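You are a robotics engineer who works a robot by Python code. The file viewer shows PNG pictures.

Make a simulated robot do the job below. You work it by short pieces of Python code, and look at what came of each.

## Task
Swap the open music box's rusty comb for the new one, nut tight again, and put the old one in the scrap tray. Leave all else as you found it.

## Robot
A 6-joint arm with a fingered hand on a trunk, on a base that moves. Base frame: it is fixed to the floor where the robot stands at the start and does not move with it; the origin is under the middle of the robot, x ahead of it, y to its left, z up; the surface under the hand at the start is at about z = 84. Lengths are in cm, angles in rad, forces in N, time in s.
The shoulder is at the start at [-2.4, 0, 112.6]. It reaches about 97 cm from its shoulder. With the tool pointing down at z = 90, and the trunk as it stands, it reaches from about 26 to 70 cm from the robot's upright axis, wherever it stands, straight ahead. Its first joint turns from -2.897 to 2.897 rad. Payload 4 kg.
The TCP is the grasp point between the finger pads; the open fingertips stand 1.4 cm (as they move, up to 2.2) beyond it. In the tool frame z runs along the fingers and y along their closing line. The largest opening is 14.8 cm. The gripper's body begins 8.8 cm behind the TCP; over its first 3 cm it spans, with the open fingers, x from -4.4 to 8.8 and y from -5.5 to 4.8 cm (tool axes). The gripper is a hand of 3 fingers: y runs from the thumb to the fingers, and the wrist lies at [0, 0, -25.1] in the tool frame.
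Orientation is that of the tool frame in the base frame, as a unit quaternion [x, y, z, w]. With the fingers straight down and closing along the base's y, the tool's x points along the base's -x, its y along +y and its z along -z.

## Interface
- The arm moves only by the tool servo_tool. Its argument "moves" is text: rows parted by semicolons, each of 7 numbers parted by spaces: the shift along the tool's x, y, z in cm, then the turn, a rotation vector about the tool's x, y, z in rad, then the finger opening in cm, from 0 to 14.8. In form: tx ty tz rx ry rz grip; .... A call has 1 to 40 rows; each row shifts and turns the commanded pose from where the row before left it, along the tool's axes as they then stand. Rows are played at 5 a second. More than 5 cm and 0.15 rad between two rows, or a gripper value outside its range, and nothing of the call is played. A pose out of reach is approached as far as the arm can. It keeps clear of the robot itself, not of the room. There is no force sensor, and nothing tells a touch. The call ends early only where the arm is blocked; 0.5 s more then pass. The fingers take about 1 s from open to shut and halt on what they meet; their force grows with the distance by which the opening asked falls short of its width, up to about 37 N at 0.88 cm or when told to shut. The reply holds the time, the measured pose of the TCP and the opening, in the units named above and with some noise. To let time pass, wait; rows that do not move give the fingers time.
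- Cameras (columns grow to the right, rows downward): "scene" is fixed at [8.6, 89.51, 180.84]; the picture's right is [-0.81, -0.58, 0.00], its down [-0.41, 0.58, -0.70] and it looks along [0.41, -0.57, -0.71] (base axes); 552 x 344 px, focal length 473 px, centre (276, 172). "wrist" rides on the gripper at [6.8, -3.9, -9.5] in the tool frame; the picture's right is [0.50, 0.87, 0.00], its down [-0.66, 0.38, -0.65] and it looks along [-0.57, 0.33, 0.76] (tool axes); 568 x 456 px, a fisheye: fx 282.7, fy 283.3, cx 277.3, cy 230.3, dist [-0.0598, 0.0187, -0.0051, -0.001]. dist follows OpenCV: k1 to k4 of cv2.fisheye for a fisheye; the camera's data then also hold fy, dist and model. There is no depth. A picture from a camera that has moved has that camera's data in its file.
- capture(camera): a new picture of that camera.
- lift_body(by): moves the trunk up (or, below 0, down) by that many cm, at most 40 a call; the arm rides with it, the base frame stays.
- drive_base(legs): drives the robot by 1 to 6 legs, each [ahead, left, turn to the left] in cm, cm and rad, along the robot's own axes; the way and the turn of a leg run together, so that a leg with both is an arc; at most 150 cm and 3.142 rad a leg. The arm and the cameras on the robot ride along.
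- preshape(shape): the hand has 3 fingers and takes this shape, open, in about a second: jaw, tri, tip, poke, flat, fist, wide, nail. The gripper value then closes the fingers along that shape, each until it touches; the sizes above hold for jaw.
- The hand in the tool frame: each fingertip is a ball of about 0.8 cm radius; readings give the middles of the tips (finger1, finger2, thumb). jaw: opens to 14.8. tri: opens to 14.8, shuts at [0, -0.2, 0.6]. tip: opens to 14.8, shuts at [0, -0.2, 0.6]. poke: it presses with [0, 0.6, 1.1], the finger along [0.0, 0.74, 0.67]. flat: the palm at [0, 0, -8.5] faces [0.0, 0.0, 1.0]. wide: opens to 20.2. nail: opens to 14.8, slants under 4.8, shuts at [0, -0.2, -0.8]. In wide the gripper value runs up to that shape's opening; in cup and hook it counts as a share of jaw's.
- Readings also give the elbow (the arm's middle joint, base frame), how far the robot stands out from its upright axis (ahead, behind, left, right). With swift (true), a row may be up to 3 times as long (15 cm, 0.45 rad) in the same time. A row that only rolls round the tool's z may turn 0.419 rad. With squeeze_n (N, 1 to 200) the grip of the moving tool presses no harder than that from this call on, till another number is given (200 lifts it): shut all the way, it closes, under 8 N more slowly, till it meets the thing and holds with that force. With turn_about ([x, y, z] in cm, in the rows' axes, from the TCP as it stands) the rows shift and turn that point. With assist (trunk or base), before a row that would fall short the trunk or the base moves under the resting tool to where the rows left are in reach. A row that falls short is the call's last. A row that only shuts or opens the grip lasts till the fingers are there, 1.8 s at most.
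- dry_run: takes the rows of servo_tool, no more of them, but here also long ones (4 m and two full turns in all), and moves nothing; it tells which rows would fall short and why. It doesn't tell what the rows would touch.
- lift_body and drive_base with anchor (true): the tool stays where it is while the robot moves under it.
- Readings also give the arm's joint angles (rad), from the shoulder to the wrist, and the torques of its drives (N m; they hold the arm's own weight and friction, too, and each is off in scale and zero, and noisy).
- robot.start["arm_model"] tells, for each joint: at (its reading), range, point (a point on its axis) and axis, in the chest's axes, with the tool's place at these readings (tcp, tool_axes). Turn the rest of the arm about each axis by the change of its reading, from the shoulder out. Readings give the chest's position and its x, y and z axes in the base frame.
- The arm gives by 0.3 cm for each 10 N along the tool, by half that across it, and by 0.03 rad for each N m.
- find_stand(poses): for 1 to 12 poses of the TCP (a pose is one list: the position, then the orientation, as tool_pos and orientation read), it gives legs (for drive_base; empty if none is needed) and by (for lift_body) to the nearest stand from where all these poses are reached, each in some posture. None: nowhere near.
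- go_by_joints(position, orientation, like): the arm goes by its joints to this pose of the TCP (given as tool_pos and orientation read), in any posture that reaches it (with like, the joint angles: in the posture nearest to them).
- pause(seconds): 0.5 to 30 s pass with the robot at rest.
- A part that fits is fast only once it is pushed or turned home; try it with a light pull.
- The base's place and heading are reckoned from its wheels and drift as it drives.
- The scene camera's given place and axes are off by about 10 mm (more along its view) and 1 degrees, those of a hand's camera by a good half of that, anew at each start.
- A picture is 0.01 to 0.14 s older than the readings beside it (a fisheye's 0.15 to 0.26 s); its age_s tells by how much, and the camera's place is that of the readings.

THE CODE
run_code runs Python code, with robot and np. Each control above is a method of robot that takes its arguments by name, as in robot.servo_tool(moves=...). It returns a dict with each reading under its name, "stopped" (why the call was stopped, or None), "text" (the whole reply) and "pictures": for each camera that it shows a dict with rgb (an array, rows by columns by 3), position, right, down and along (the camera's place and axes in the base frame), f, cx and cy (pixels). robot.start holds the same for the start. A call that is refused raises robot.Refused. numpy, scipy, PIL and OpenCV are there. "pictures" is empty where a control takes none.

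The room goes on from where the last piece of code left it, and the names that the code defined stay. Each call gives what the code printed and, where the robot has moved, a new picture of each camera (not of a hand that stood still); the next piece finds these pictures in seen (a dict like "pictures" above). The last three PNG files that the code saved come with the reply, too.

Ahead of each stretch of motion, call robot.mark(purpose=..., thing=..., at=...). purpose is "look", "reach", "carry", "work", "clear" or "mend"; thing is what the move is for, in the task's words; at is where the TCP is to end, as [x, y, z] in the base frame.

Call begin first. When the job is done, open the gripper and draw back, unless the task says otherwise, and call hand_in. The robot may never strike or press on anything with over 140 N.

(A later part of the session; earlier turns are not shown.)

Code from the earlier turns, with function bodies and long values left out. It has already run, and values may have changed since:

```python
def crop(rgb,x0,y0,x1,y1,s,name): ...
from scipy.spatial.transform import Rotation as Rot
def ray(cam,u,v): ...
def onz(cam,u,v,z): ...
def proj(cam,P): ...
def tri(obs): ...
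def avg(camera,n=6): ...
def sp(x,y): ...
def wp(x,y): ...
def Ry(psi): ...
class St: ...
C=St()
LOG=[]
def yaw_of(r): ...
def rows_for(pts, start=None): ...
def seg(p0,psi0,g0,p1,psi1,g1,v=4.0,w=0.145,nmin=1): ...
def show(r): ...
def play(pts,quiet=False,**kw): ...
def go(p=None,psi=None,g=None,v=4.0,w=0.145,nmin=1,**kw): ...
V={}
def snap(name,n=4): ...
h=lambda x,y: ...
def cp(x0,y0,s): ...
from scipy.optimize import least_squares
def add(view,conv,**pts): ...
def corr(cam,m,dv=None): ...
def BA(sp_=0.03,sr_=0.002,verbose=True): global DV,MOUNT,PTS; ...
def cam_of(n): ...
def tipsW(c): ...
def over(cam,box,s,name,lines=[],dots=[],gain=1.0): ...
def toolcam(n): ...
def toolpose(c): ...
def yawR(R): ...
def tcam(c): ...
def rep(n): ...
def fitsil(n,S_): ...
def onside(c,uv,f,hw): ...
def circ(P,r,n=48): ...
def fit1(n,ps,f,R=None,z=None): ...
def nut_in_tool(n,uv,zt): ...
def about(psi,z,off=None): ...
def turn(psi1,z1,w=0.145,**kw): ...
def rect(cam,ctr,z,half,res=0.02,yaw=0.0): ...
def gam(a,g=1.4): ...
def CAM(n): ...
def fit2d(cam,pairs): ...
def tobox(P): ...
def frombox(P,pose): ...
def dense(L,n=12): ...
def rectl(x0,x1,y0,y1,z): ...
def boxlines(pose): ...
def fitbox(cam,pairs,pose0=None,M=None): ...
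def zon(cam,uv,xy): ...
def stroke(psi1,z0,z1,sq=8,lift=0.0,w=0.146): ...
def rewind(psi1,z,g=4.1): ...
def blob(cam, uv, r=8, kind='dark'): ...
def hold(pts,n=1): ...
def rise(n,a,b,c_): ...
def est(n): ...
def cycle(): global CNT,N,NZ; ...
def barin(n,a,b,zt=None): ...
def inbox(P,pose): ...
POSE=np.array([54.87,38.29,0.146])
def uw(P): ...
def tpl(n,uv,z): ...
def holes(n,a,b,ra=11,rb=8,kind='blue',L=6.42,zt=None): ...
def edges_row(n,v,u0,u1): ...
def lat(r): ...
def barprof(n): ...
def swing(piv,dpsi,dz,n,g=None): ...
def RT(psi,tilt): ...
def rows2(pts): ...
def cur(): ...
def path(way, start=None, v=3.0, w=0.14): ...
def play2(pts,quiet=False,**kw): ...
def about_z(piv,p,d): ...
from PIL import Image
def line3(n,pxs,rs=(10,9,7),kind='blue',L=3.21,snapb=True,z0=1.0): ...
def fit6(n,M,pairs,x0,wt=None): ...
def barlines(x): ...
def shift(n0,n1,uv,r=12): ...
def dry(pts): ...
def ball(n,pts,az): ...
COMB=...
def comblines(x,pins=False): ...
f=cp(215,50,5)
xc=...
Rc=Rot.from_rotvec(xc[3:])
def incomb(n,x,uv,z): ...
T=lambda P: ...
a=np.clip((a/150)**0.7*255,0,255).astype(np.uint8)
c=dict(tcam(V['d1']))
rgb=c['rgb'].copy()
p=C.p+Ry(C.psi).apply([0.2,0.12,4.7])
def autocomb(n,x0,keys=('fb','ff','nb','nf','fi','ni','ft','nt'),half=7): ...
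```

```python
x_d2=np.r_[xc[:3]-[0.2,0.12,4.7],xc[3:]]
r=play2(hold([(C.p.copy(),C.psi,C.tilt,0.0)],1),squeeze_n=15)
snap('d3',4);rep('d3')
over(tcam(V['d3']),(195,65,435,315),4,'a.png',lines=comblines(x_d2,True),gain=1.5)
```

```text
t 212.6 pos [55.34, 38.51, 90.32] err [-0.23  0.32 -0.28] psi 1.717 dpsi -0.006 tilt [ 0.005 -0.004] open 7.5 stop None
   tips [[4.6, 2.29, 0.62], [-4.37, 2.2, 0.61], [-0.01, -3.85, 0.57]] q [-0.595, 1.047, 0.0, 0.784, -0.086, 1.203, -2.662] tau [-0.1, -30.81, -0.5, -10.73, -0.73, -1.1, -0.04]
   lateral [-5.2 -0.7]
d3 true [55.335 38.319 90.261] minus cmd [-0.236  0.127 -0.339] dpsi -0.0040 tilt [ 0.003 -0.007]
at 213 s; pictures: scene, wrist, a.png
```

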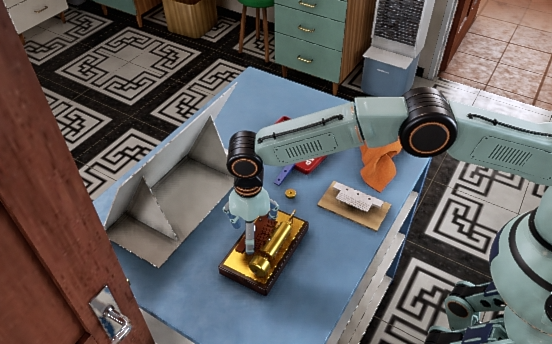

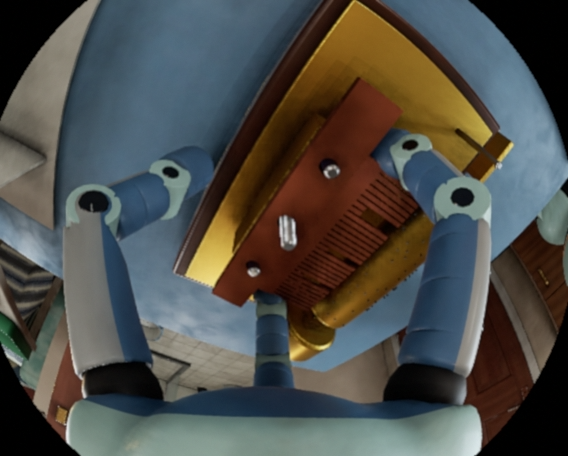

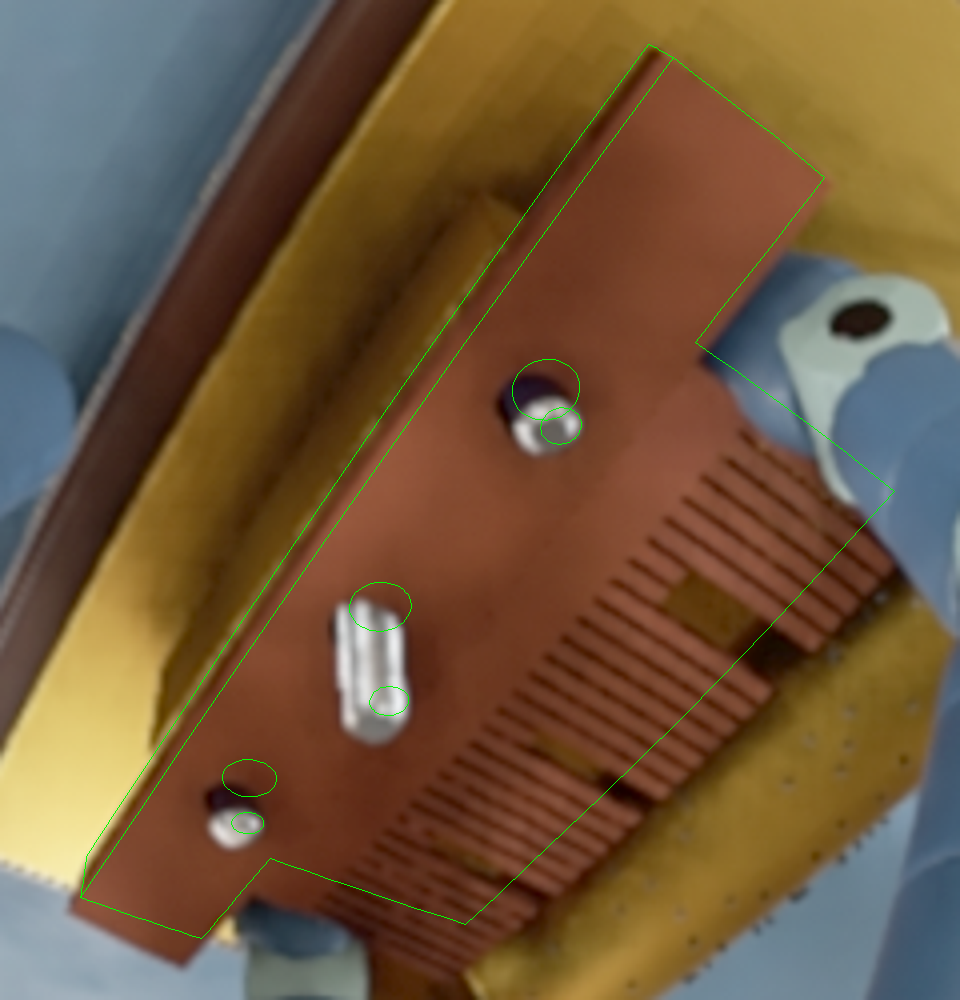

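```python
seen_=set()
for i,(p,ps,g,r) in enumerate(LOG):
    if 'fingertips' not in r: continue
    t=np.array(r['fingertips']);rr=np.hypot(t[:,0],t[:,1])
    if rr.max()-rr.min()>0.5: print(i,r['clock'],'g',g,'open',r['opening'],r.get('shape'),rr.round(2),t.tolist())
print(LOG[-1][3]['text'])
f=cp(195,65,4)
x3=fit6('d3',COMB,{'fb':f(668,56),'ff':f(829,192),'nb':f(68,910),'nf':f(185,968),'ni':f(246,897)},x_d2)
```

```text
6 13.1 g 0.0 open 2.29 jaw [2.09 1.44 1.7 ] [[1.85, 0.97, 0.45], [-1.29, 0.65, 0.43], [-0.02, -1.7, 0.47]]
42 114.6 g 0.0 open 1.25 jaw [1.04 1.08 2.28] [[0.81, 0.65, 0.83], [-0.79, 0.73, 0.8], [0.06, -2.28, 0.61]]
43 115.8 g 0.0 open 1.28 jaw [0.73 0.7  1.69] [[0.64, 0.36, 0.55], [-0.59, 0.38, 0.47], [0.04, -1.69, 0.44]]
49 128.7 g 0.0 open 2.53 nail [0.66 0.67 2.84] [[0.61, 0.26, -0.92], [-0.58, 0.33, -0.86], [-0.02, -2.84, -0.75]]
50 129.4 g 0.0 open 2.48 nail [0.67 0.65 2.84] [[0.62, 0.25, -0.9], [-0.62, 0.21, -0.94], [-0.02, -2.84, -0.75]]
51 130.1 g 0.0 open 2.43 nail [0.63 0.66 2.84] [[0.61, 0.15, -0.8], [-0.65, 0.12, -0.85], [-0.02, -2.84, -0.75]]
60 145.6 g 1.35 open 1.66 nail [1.56 1.14 1.64] [[1.31, 0.84, -0.9], [-0.97, 0.59, -1.02], [-0.01, -1.64, -0.88]]
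61 146.9 g 1.35 open 1.67 nail [1.69 1.09 1.67] [[1.36, 1.01, -0.88], [-0.95, 0.54, -1.11], [-0.09, -1.67, -0.89]]
62 148.8 g 1.35 open 1.54 nail [1.58 1.04 1.77] [[1.4, 0.73, -0.8], [-0.92, 0.48, -1.2], [0.01, -1.77, -0.66]]
63 150.0 g 1.35 open 1.44 nail [1.55 1.15 1.72] [[1.29, 0.86, -0.74], [-1.03, 0.52, -0.99], [-0.04, -1.72, -0.74]]
85 192.7 g 0.0 open 2.51 jaw [1.59 1.51 2.46] [[1.41, 0.74, 0.61], [-1.26, 0.84, 0.68], [-0.01, -2.46, 0.59]]
86 194.3 g 0.0 open 2.22 jaw [0.61 0.75 2.31] [[0.35, 0.5, 0.4], [-0.57, 0.48, 0.19], [0.0, -2.31, 0.5]]
87 195.3 g 0.0 open 2.22 jaw [0.61 0.75 2.31] [[0.35, 0.5, 0.4], [-0.57, 0.48, 0.19], [0.0, -2.31, 0.5]]
88 199.4 g 0.0 open 2.22 jaw [0.71 0.75 2.31] [[0.51, 0.5, 0.35], [-0.57, 0.48, 0.19], [0.0, -2.31, 0.5]]
89 200.9 g 0.0 open 2.22 jaw [0.71 0.75 2.31] [[0.51, 0.5, 0.35], [-0.57, 0.48, 0.19], [0.0, -2.31, 0.5]]
93 212.6 g 0.0 open 7.5 jaw [5.14 4.89 3.85] [[4.6, 2.29, 0.62], [-4.37, 2.2, 0.61], [-0.01, -3.85, 0.57]]
clock: 212.6
tool_pos: [55.34, 38.51, 90.32]
orientation: [0.755, -0.656, 0.003, 0.0]
opening: 7.5
shape: jaw
fingertips: [[4.6, 2.29, 0.62], [-4.37, 2.2, 0.61], [-0.01, -3.85, 0.57]]
joint angles: [-0.595, 1.047, 0.0, 0.784, -0.086, 1.203, -2.662]
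joint torques: [-0.1, -30.81, -0.5, -10.73, -0.73, -1.1, -0.04]
elbow: [27.6, 19.22, 123.93]
joints allow a turn about the tool's z of: [5.585, -0.349]
trunk travel left (down, up): [-27.6, 4.1]
robot x, y, heading: [0.13, -0.03, 0.004]
stands out: [63.1, 27.8, 45.3, 26.0]
chest position: [-5.45, 0.03, 113.02]
chest axes: [[0.9913, 0.0, -0.1313], [0.0, 1.0, -0.0002], [0.1313, 0.0002, 0.9913]]
d3 pos [-0.006  0.573  0.158] rot [-0.189 -0.02   0.007] 
  sd [0.012 0.023 0.052 0.02  0.009 0.003] 
  res [-1.1  0.6  1.1 -0.2 -0.9 -0.1 -0.6  0.9  1.5 -1.1]
at 213 s; pictures: none, as the robot has not moved
```

```python
c=CAM('d1')
for q in [(135,2),(105,50),(84,160),(77,132)]: print(q,onz(c,*q,83.6).round(1))
print(tri([(CAM('d1'),77,132),(CAM('d2'),47,159)]),tri([(CAM('d1'),10,100),(CAM('d2'),2,130)]))
robot.mark(purpose='mend',thing='rusty comb, let go after it tipped on its pins',at=C.p.round(2).tolist())
r=play2(hold([(C.p.copy(),C.psi,C.tilt,11.5)],1))
snap('d4',4);rep('d4')
over(tcam(V['d4']),(195,65,435,315),4,'a.png',lines=comblines(x_d2,True),gain=1.5)
```

```text
(135, 2) [71.2 35.6 83.6]
(105, 50) [71.5 40.2 83.6]
(84, 160) [69.5 51.2 83.6]
(77, 132) [71.2 48.7 83.6]
(array([70.677, 47.935, 84.61 ]), [0.03, 0.03]) (array([76.543, 46.159, 87.374]), [1.53, 1.53])
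t 214.3 pos [55.53, 38.44, 90.51] err [-0.04  0.25 -0.09] psi 1.717 dpsi -0.006 tilt [ 0.004 -0.001] open 11.54 stop None
   tips [[5.63, 3.26, 0.58], [-5.68, 3.34, 0.55], [0.04, -6.53, 0.58]] q [-0.593, 1.049, 0.0, 0.77, -0.082, 1.213, -2.665] tau [-1.02, -25.19, -0.01, -7.05, -0.17, 0.14, 0.09]
   lateral [0.2 0.1]
d4 true [55.637 38.365 90.33 ] minus cmd [ 0.065  0.174 -0.27 ] dpsi -0.0057 tilt [ 0.005 -0.003]
at 214 s; pictures: scene, wrist, a.png
```

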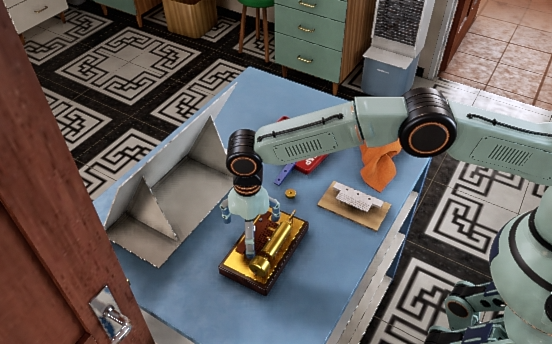

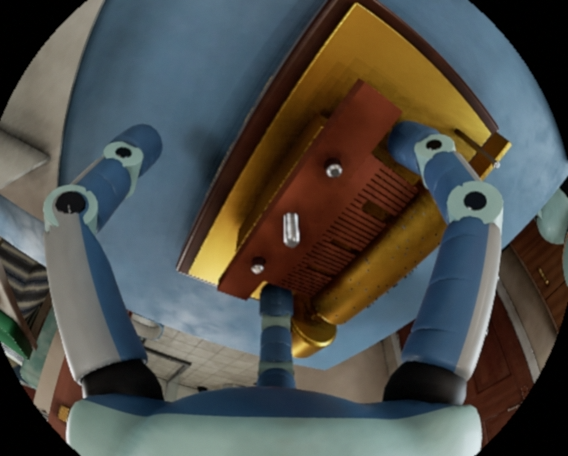

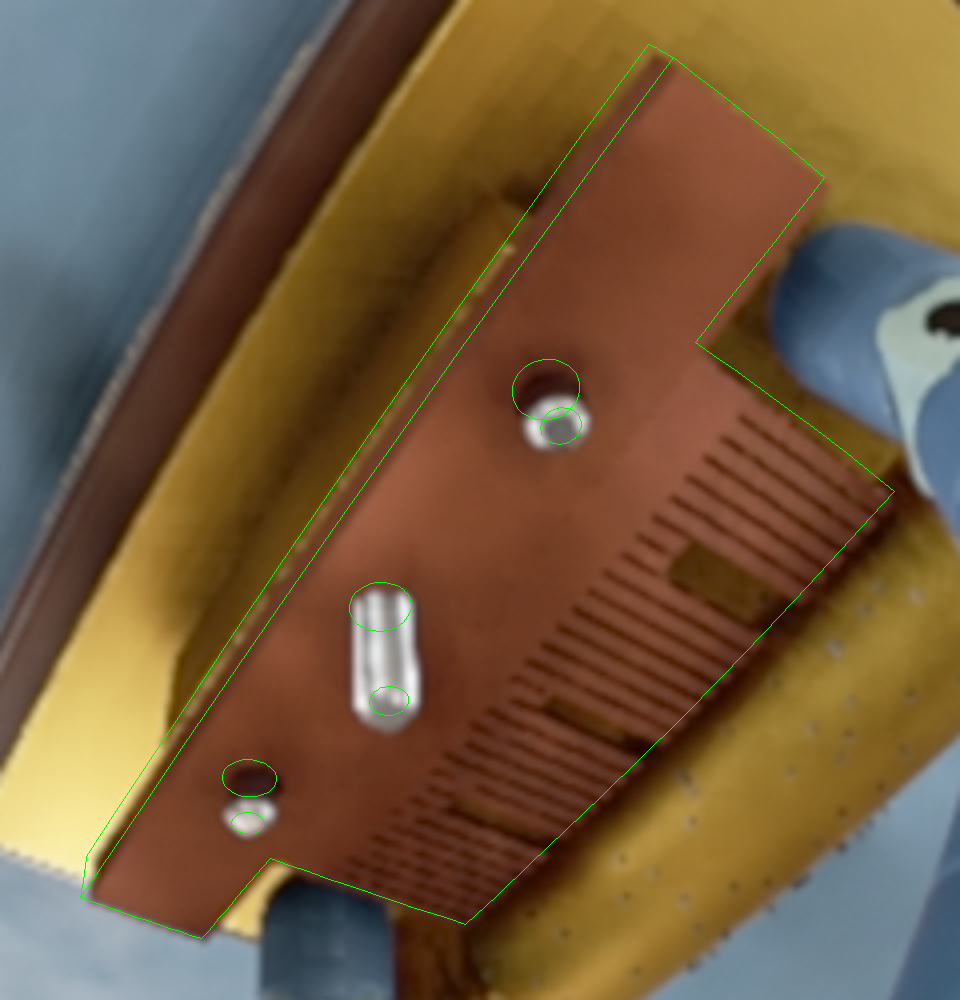

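```python
C.p=np.array([55.55,38.35,90.5]);C.psi-=0.0055
tgt=frombox([3.85,0,0],POSE);tgt[2]=92.6;tgt[:2]+=[0.03,-0.06]
robot.mark(purpose='reach',thing='rusty comb, by its two ends',at=[round(tgt[0],2),round(tgt[1],2),88.7])
p0=C.p.copy()
r=play2(path([dict(p=p0+[0,0,1.7],v=1.0),dict(p=p0+[0.6,0.1,2.2]),dict(p=tgt,psi=POSE[2]+np.pi/2,v=1.5)]),quiet=True)
r=robot.preshape(shape='wide');C.g=20.2
LOG.append((C.p.copy(),C.psi,C.g,{k:v for k,v in r.items() if k!='pictures'}));show(r)
snap('d5',4);rep('d5')
Image.fromarray(gam(V['d5']['rgb'],1.3)).resize((1136,912),Image.BICUBIC).save('a.png')
```

```text
t 217.1 pos [58.56, 38.8, 92.6] err [-0.15  0.01  0.  ] psi 1.717 dpsi 0.004 tilt [ 0.006 -0.002] open 20.22 stop None
   tips [[9.51, 5.47, -1.19], [-9.55, 5.53, -1.17], [-0.02, -10.82, -1.21]] q [-0.578, 1.309, 0.0, 0.168, -0.075, 1.552, -2.717] tau [-1.79, -26.56, -0.11, -6.89, -0.14, 0.05, 0.04]
d5 true [58.522 38.867 92.386] minus cmd [-0.187  0.077 -0.214] dpsi 0.0051 tilt [ 0.005 -0.004]
at 217 s; pictures: scene, wrist, a.png
```

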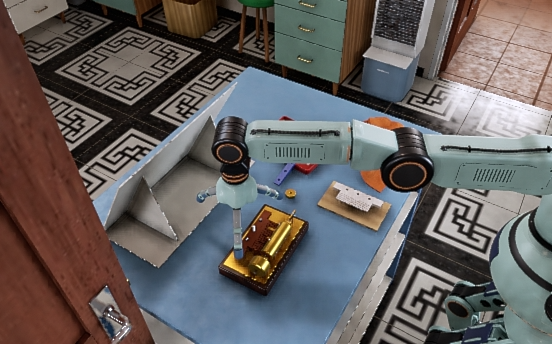

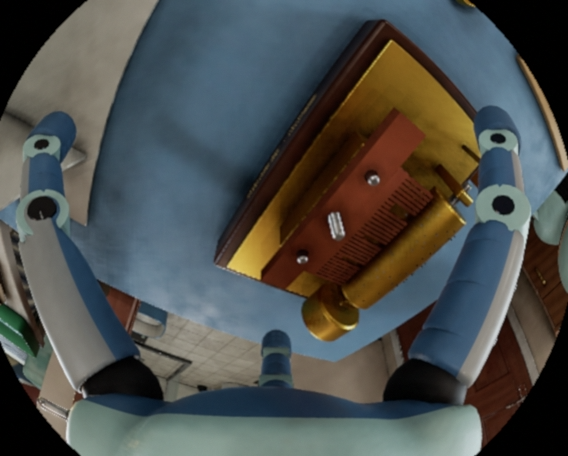

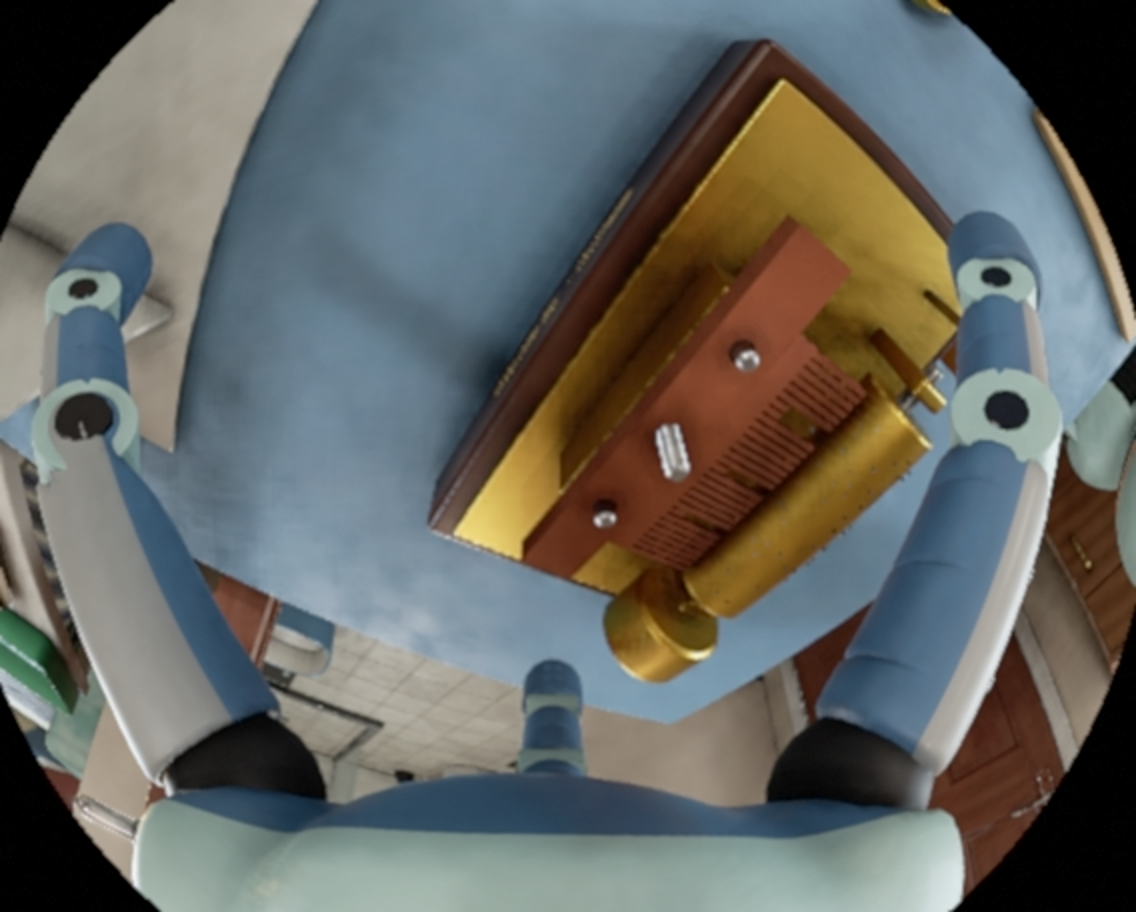

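```python
p=C.p+[0.1,0,-1.8]
r=play2(hold(path([dict(p=p,g=17.4,v=0.7)]),2))
snap('d6',4);rep('d6')
over(CAM('d6'),(245,100,445,330),4,'a.png',gain=1.5)
over(CAM('d6'),(425,90,525,210),8,'b.png',gain=1.4)
over(CAM('d6'),(20,100,120,220),8,'c.png',gain=1.4)
```

```text
t 218.8 pos [58.61, 38.83, 90.78] err [-0.2   0.04 -0.02] psi 1.717 dpsi 0.004 tilt [ 0.004 -0.001] open 15.37 stop None
   tips [[7.32, 3.92, 0.35], [-7.48, 4.11, 0.27], [0.0, -8.38, 0.32]] q [-0.574, 1.279, 0.0, 0.284, -0.075, 1.466, -2.714] tau [-0.83, -26.53, -0.33, -6.75, -0.33, -0.41, -0.05]
   lateral [-2.  -0.5]
d6 true [58.683 38.67  90.745] minus cmd [-0.126 -0.12  -0.055] dpsi 0.0063 tilt [ 0.002 -0.001]
at 219 s; pictures: scene, wrist, a.png, b.png, c.png
```

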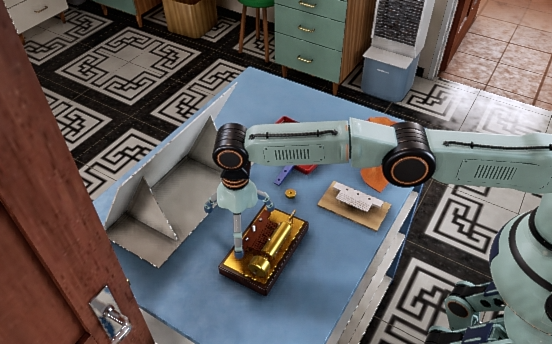

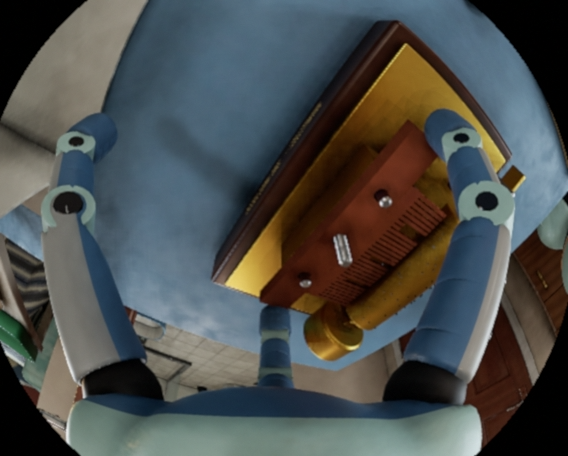

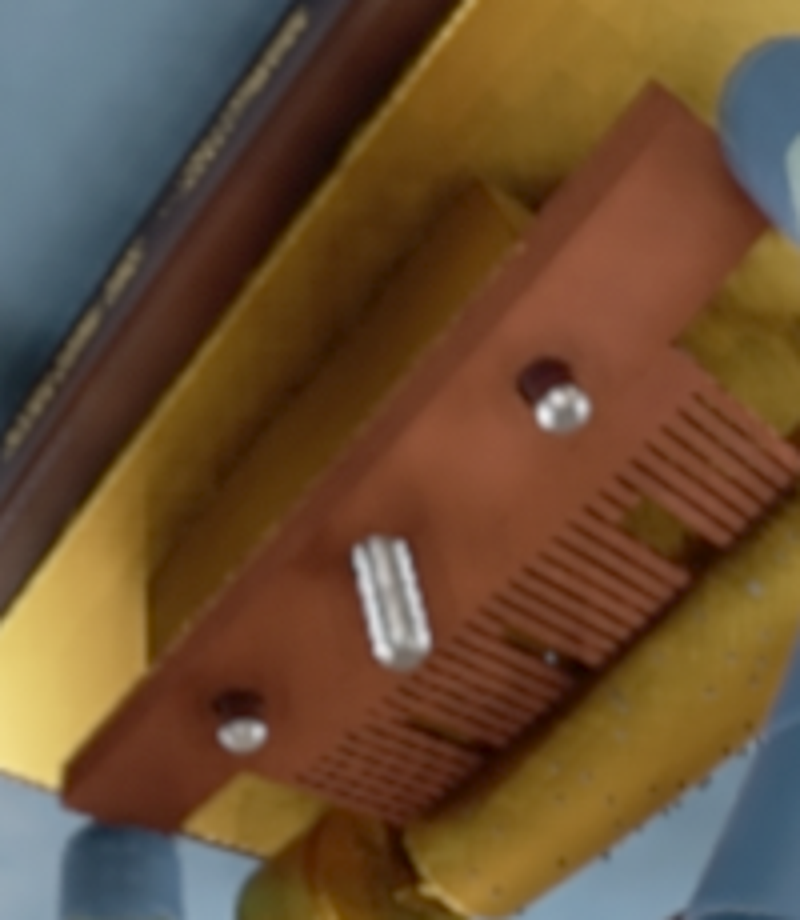

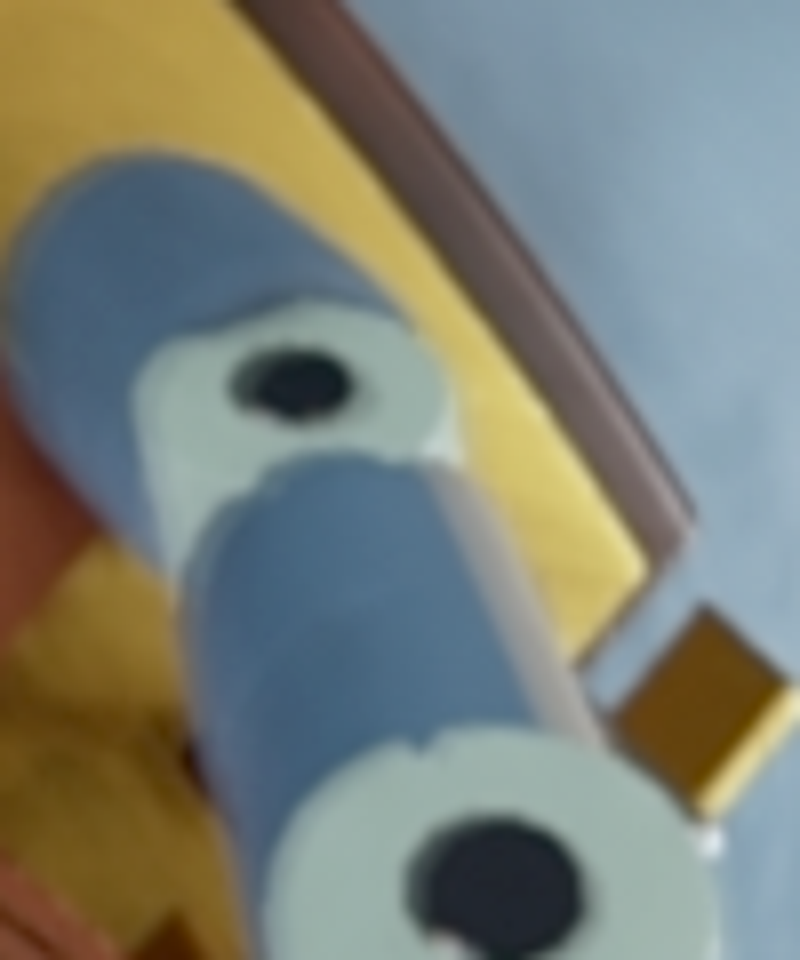

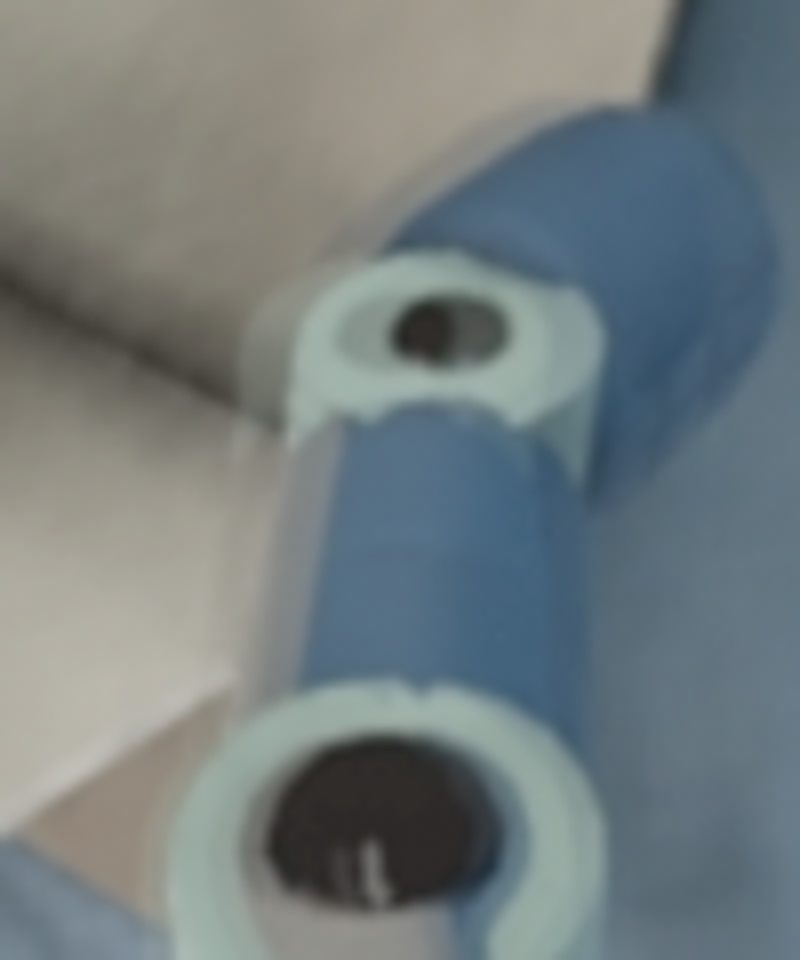

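```python
print(LOG[-1][3]['text'])
w=robot.capture(camera='wrist');print(w['text'],w['taken'])
snap('d6',4)
over(CAM('d6'),(245,90,505,350),4,'a.png',gain=1.5)
over(CAM('d6'),(415,90,515,210),8,'b.png',gain=1.4)
over(CAM('d6'),(30,100,130,220),8,'c.png',gain=1.4)
print(robot.dry_run(moves='0 0 0 0 0 0 17.4')['text'])
```

```text
clock: 218.8
tool_pos: [58.61, 38.83, 90.78]
orientation: [0.758, -0.652, 0.002, -0.001]
opening: 15.37
shape: wide
fingertips: [[7.32, 3.92, 0.35], [-7.48, 4.11, 0.27], [0.0, -8.38, 0.32]]
joint angles: [-0.574, 1.279, 0.0, 0.284, -0.075, 1.466, -2.714]
joint torques: [-0.83, -26.53, -0.33, -6.75, -0.33, -0.41, -0.05]
elbow: [29.53, 19.97, 115.64]
joints allow a turn about the tool's z of: [5.585, -0.175]
trunk travel left (down, up): [-27.6, 4.1]
robot x, y, heading: [0.13, -0.03, 0.004]
stands out: [68.3, 27.7, 46.9, 26.0]
chest position: [-5.5, -0.1, 113.09]
chest axes: [[0.9914, 0.0001, -0.1305], [-0.0001, 1.0, 0.0001], [0.1305, -0.0001, 0.9914]]
taken 
every row is in reach
fingertips at the last pose, as now bent (base frame): [[55.6, 30.8, 90.6], [53.1, 45.9, 90.8], [67.6, 40.2, 90.8]]
at 219 s; pictures: scene, wrist, a.png, b.png, c.png
```

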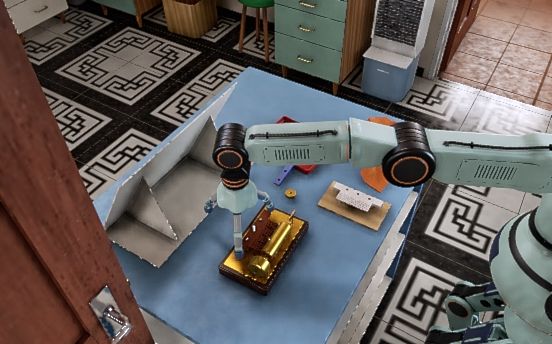

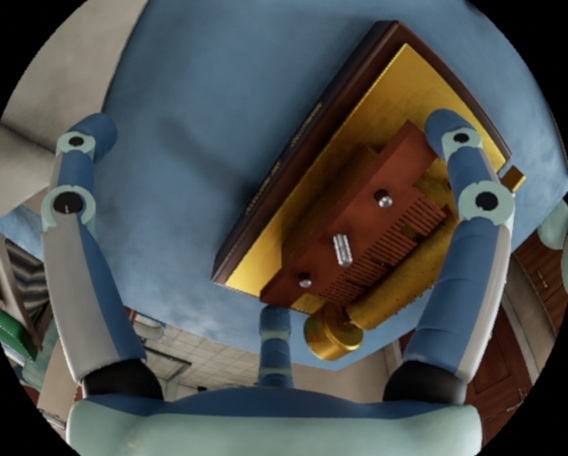

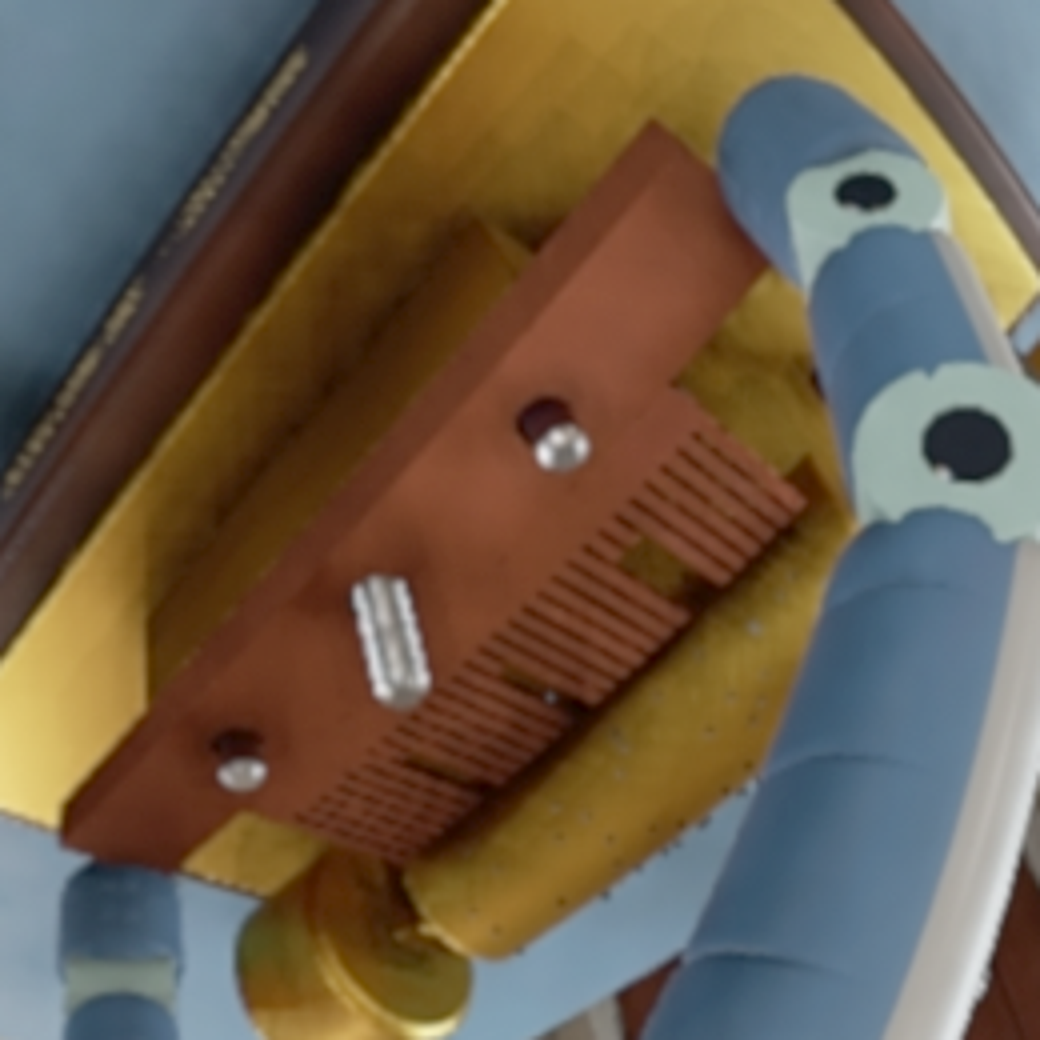

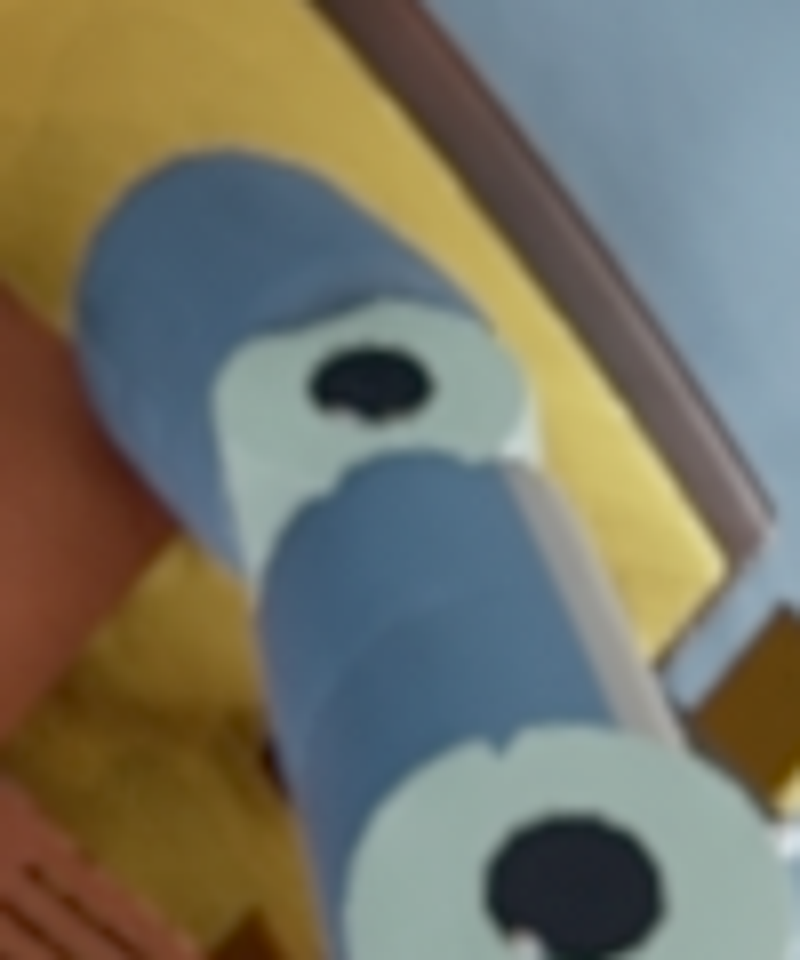

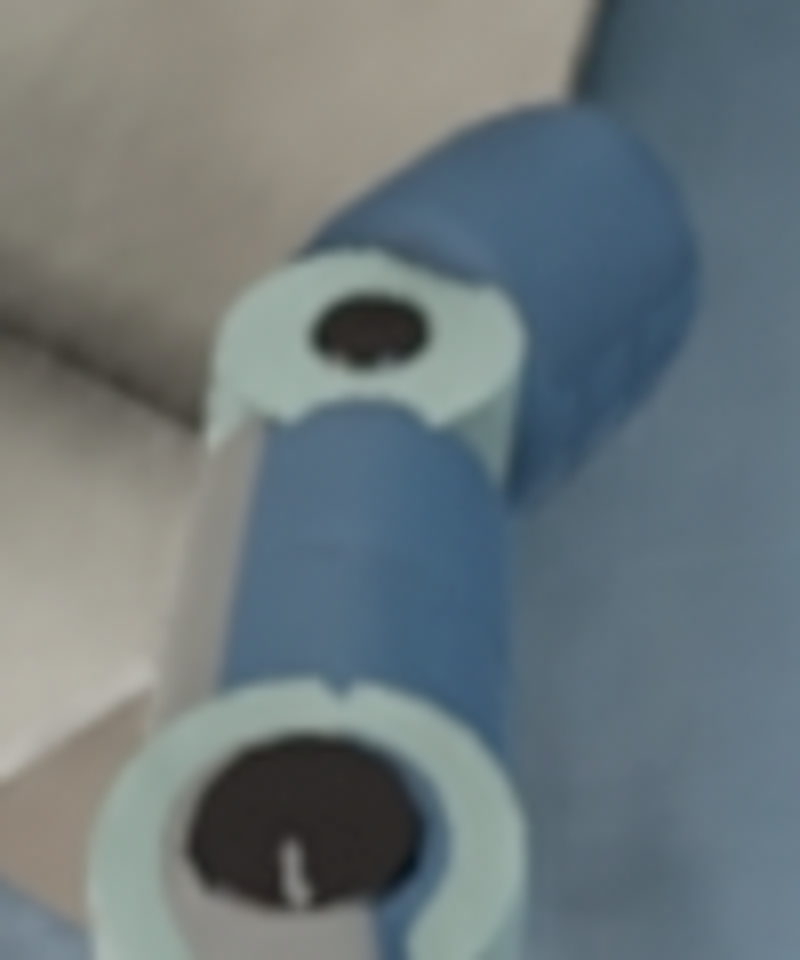

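```python
fb=cp(415,90,8);fc=cp(30,100,8)
b1=ball('d6',[fb(*q) for q in [(300,165),(230,147),(160,165),(100,225),(75,305),(85,385)]],np.arctan2(3.92,7.32))
bt=ball('d6',[fc(*q) for q in [(490,122),(560,102),(630,125),(680,190),(698,270),(680,345)]],-np.pi/2)
f=cp(245,90,4)
x6=fit6('d6',COMB,{'fb':f(672,140),'fbb':f(653,120),'nb':f(63,847),'nf':f(178,878),'fi':f(673,386),'ni':f(243,813),'ft':f(808,498),'nt':f(402,866)},[0,3.8,0.9,0,0,0])
over(tcam(V['d6']),(245,90,505,350),4,'a.png',lines=comblines(x6,True),gain=1.5)
```

```text
r,z,R [  6.618 -14.132   8.312] [-0.  0. -0. -0.  0. -0.]
r,z,R [  7.185 -15.041   9.31 ] [-0.  0. -0. -0.  0. -0.]
d6 pos [-0.124  3.893  0.912] rot [-0.004 -0.007  0.003] 
  sd [0.011 0.03  0.043 0.007 0.006 0.004] 
  res [ 1.5  1.  -1.2 -0.2  0.1 -0.1 -2.1  0.7 -1.3 -1.   0.9 -0.5  0.6  0.6
  1.5 -0.3]
at 219 s; pictures: a.png
```

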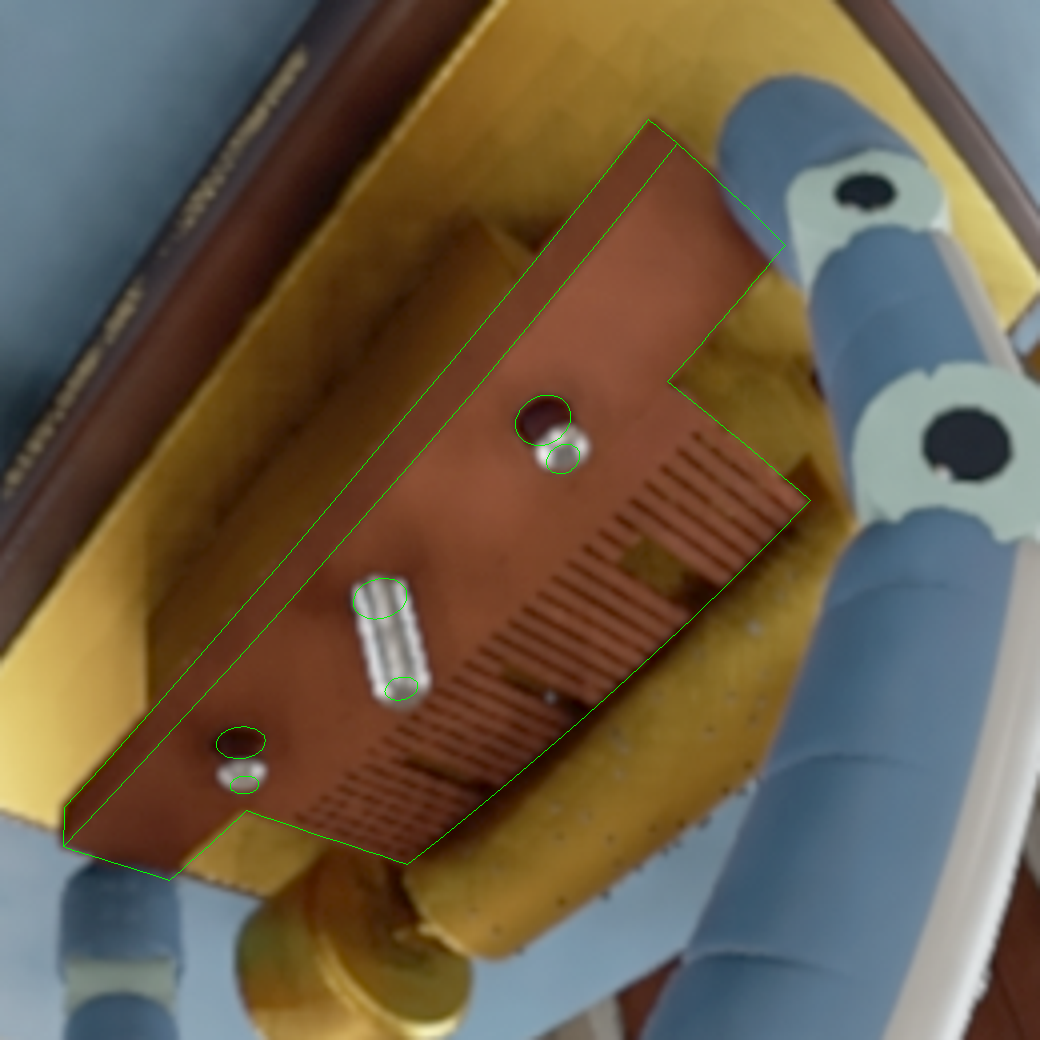

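```python
def ball(n,pts,az,R=1.0,x0=(8,0.8)):
    tc=tcam(V[n]);rs=[ray(tc,*p) for p in pts];e=np.array([np.cos(az),np.sin(az),0])
    def res(x):
        c=x[0]*e+[0,0,x[1]]
        return [np.linalg.norm(np.cross(c-o,d/np.linalg.norm(d)))-R for o,d in rs]
    s=least_squares(res,x0);print('r,z',s.x,s.fun.round(2));return s.x
b1=ball('d6',[fb(*q) for q in [(300,165),(230,147),(160,165),(100,225),(75,305),(85,385)]],np.arctan2(3.92,7.32))
bt=ball('d6',[fc(*q) for q in [(490,122),(560,102),(630,125),(680,190),(698,270),(680,345)]],-np.pi/2)
r=robot.pause(seconds=0.5)
LOG.append((C.p.copy(),C.psi,C.g,{k:v for k,v in r.items() if k!='pictures'}));show(r);print(lat(r))
```

```text
r,z [8.434 0.42 ] [ 0.    0.01  0.   -0.01 -0.    0.01]
r,z [8.808 0.359] [-0.03  0.02  0.01 -0.01 -0.   -0.01]
t 219.4 pos [58.59, 38.82, 90.67] err [-0.22  0.03 -0.13] psi 1.717 dpsi 0.004 tilt [ 0.006 -0.002] open 17.34 stop None
   tips [[8.34, 4.81, -0.24], [-8.26, 4.76, -0.24], [0.02, -9.56, -0.26]] q [-0.574, 1.279, 0.0, 0.284, -0.075, 1.466, -2.714] tau [-1.53, -27.15, -0.12, -7.08, -0.2, 0.16, 0.06]
[0.203 0.277]
at 219 s; pictures: scene, wrist
```

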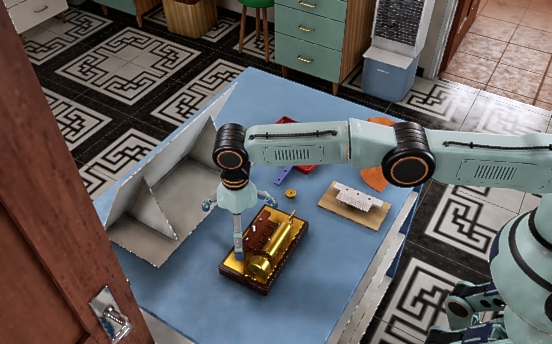

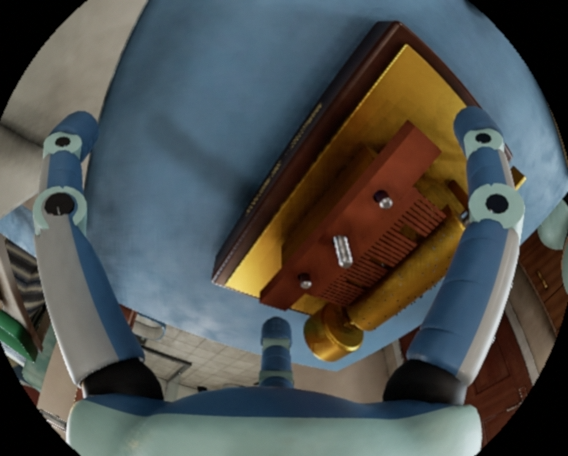

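```python
snap('d7',4)
over(CAM('d7'),(430,90,530,210),8,'b.png',gain=1.4)
over(CAM('d7'),(20,95,120,215),8,'c.png',gain=1.4)
over(CAM('d7'),(235,290,325,380),8,'a.png',gain=1.4)
```

```text
at 219 s; pictures: b.png, c.png, a.png
```

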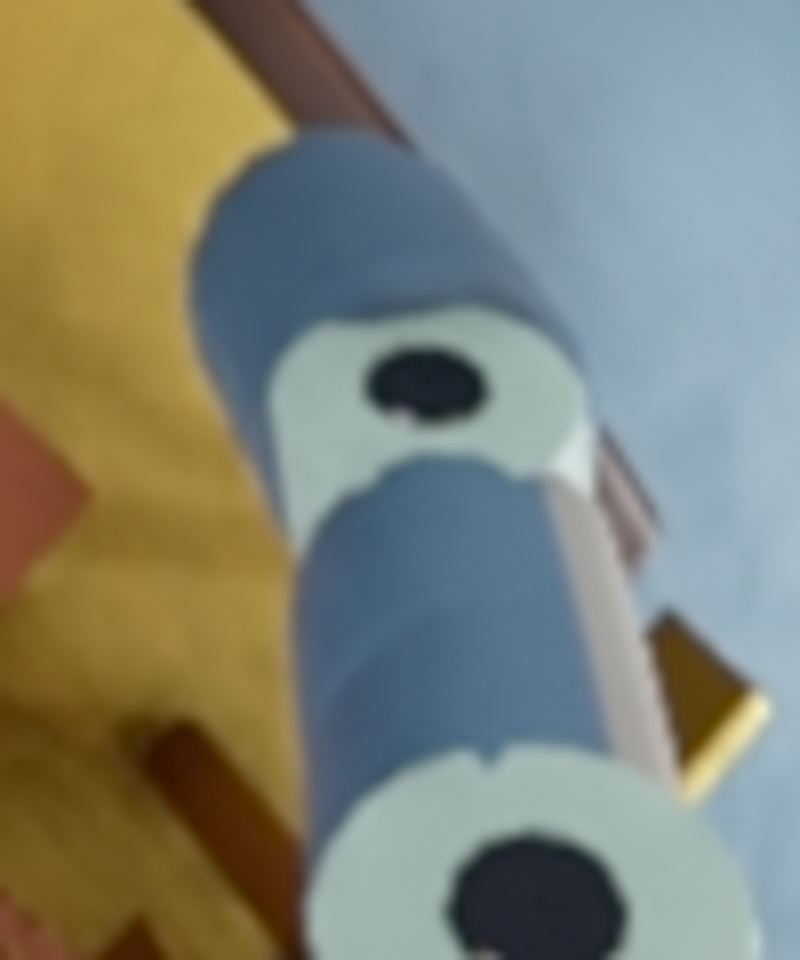

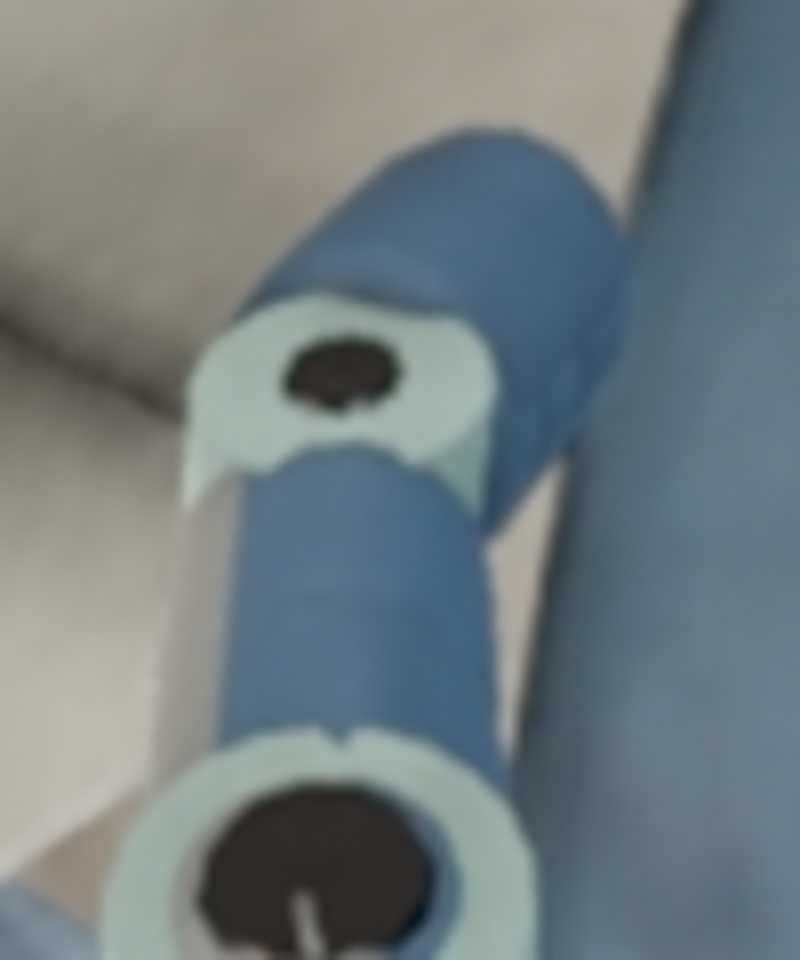

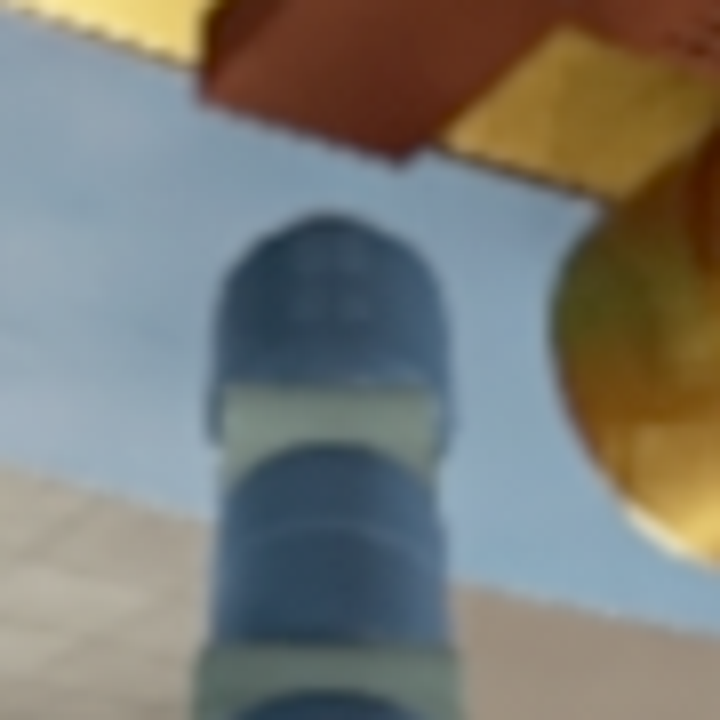

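```python
fb=cp(430,90,8);fc=cp(20,95,8);fa=cp(235,290,8)
for R in (0.9,1.0):
    ball('d7',[fb(*q) for q in [(410,148),(335,126),(265,148),(210,205),(188,280),(198,345)]],np.pi/6,R,(9.6,0))
    ball('d7',[fc(*q) for q in [(420,146),(490,126),(560,148),(615,210),(635,280),(622,355)]],-np.pi/2,R,(9.6,0))
    ball('d7',[fa(*q) for q in [(215,320),(232,265),(280,228),(330,210),(385,228),(432,270),(450,325)]],5*np.pi/6,R,(9.6,0))
print(proj(tcam(V['d7']),[[8.3,4.79,-0.24],[0,-9.56,-0.25],[-8.28,4.77,-0.24]]))
```

```text
r,z [9.937 0.467] [ 0.08  0.03 -0.04 -0.03  0.03  0.07]
r,z [9.633 0.199] [ 0.06  0.02 -0.03 -0.03  0.02  0.06]
r,z [ 7.846 -1.047] [-0.05 -0.03 -0.04  0.03  0.01  0.04  0.05]
r,z [9.884 0.225] [ 0.01  0.01 -0.01 -0.01  0.01  0.01]
r,z [ 9.59  -0.034] [-0.01  0.01 -0.   -0.01  0.01 -0.  ]
r,z [ 9.565 -0.108] [-0.05 -0.03 -0.04  0.03  0.01  0.03  0.05]
[[474.721 134.561]
 [ 75.707 135.894]
 [275.23  332.134]]
at 219 s; pictures: none, as the robot has not moved
```

```python
p=C.p+Ry(C.psi).apply([-0.12,0.24,0.75])
r=play2(hold(path([dict(p=p,v=0.45)]),1),quiet=True)
r=play2([(p,C.psi,C.tilt,0.0)],squeeze_n=20)
x7=np.r_[x6[:3]-[-0.12,0.24,0.75],x6[3:]]
snap('d8',4);rep('d8')
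over(tcam(V['d8']),(245,90,505,350),4,'a.png',lines=comblines(x7,True),gain=1.5)
```

```text
t 225.8 pos [57.97, 39.01, 90.06] err [-0.58  0.14  0.01] psi 1.717 dpsi 0.007 tilt [-0.001 -0.004] open 13.83 stop None
   tips [[7.45, 3.71, 0.34], [-7.24, 3.67, 0.46], [0.0, -5.74, 1.06]] q [-0.579, 1.239, 0.0, 0.391, -0.075, 1.407, -2.705] tau [2.31, -27.86, -0.4, -9.52, -1.28, -2.57, 0.15]
   lateral [-11.4  -1.9]
d8 true [58.027 38.94  90.011] minus cmd [-0.527  0.066 -0.039] dpsi 0.0059 tilt [-0.001 -0.005]
at 226 s; pictures: scene, wrist, a.png
```

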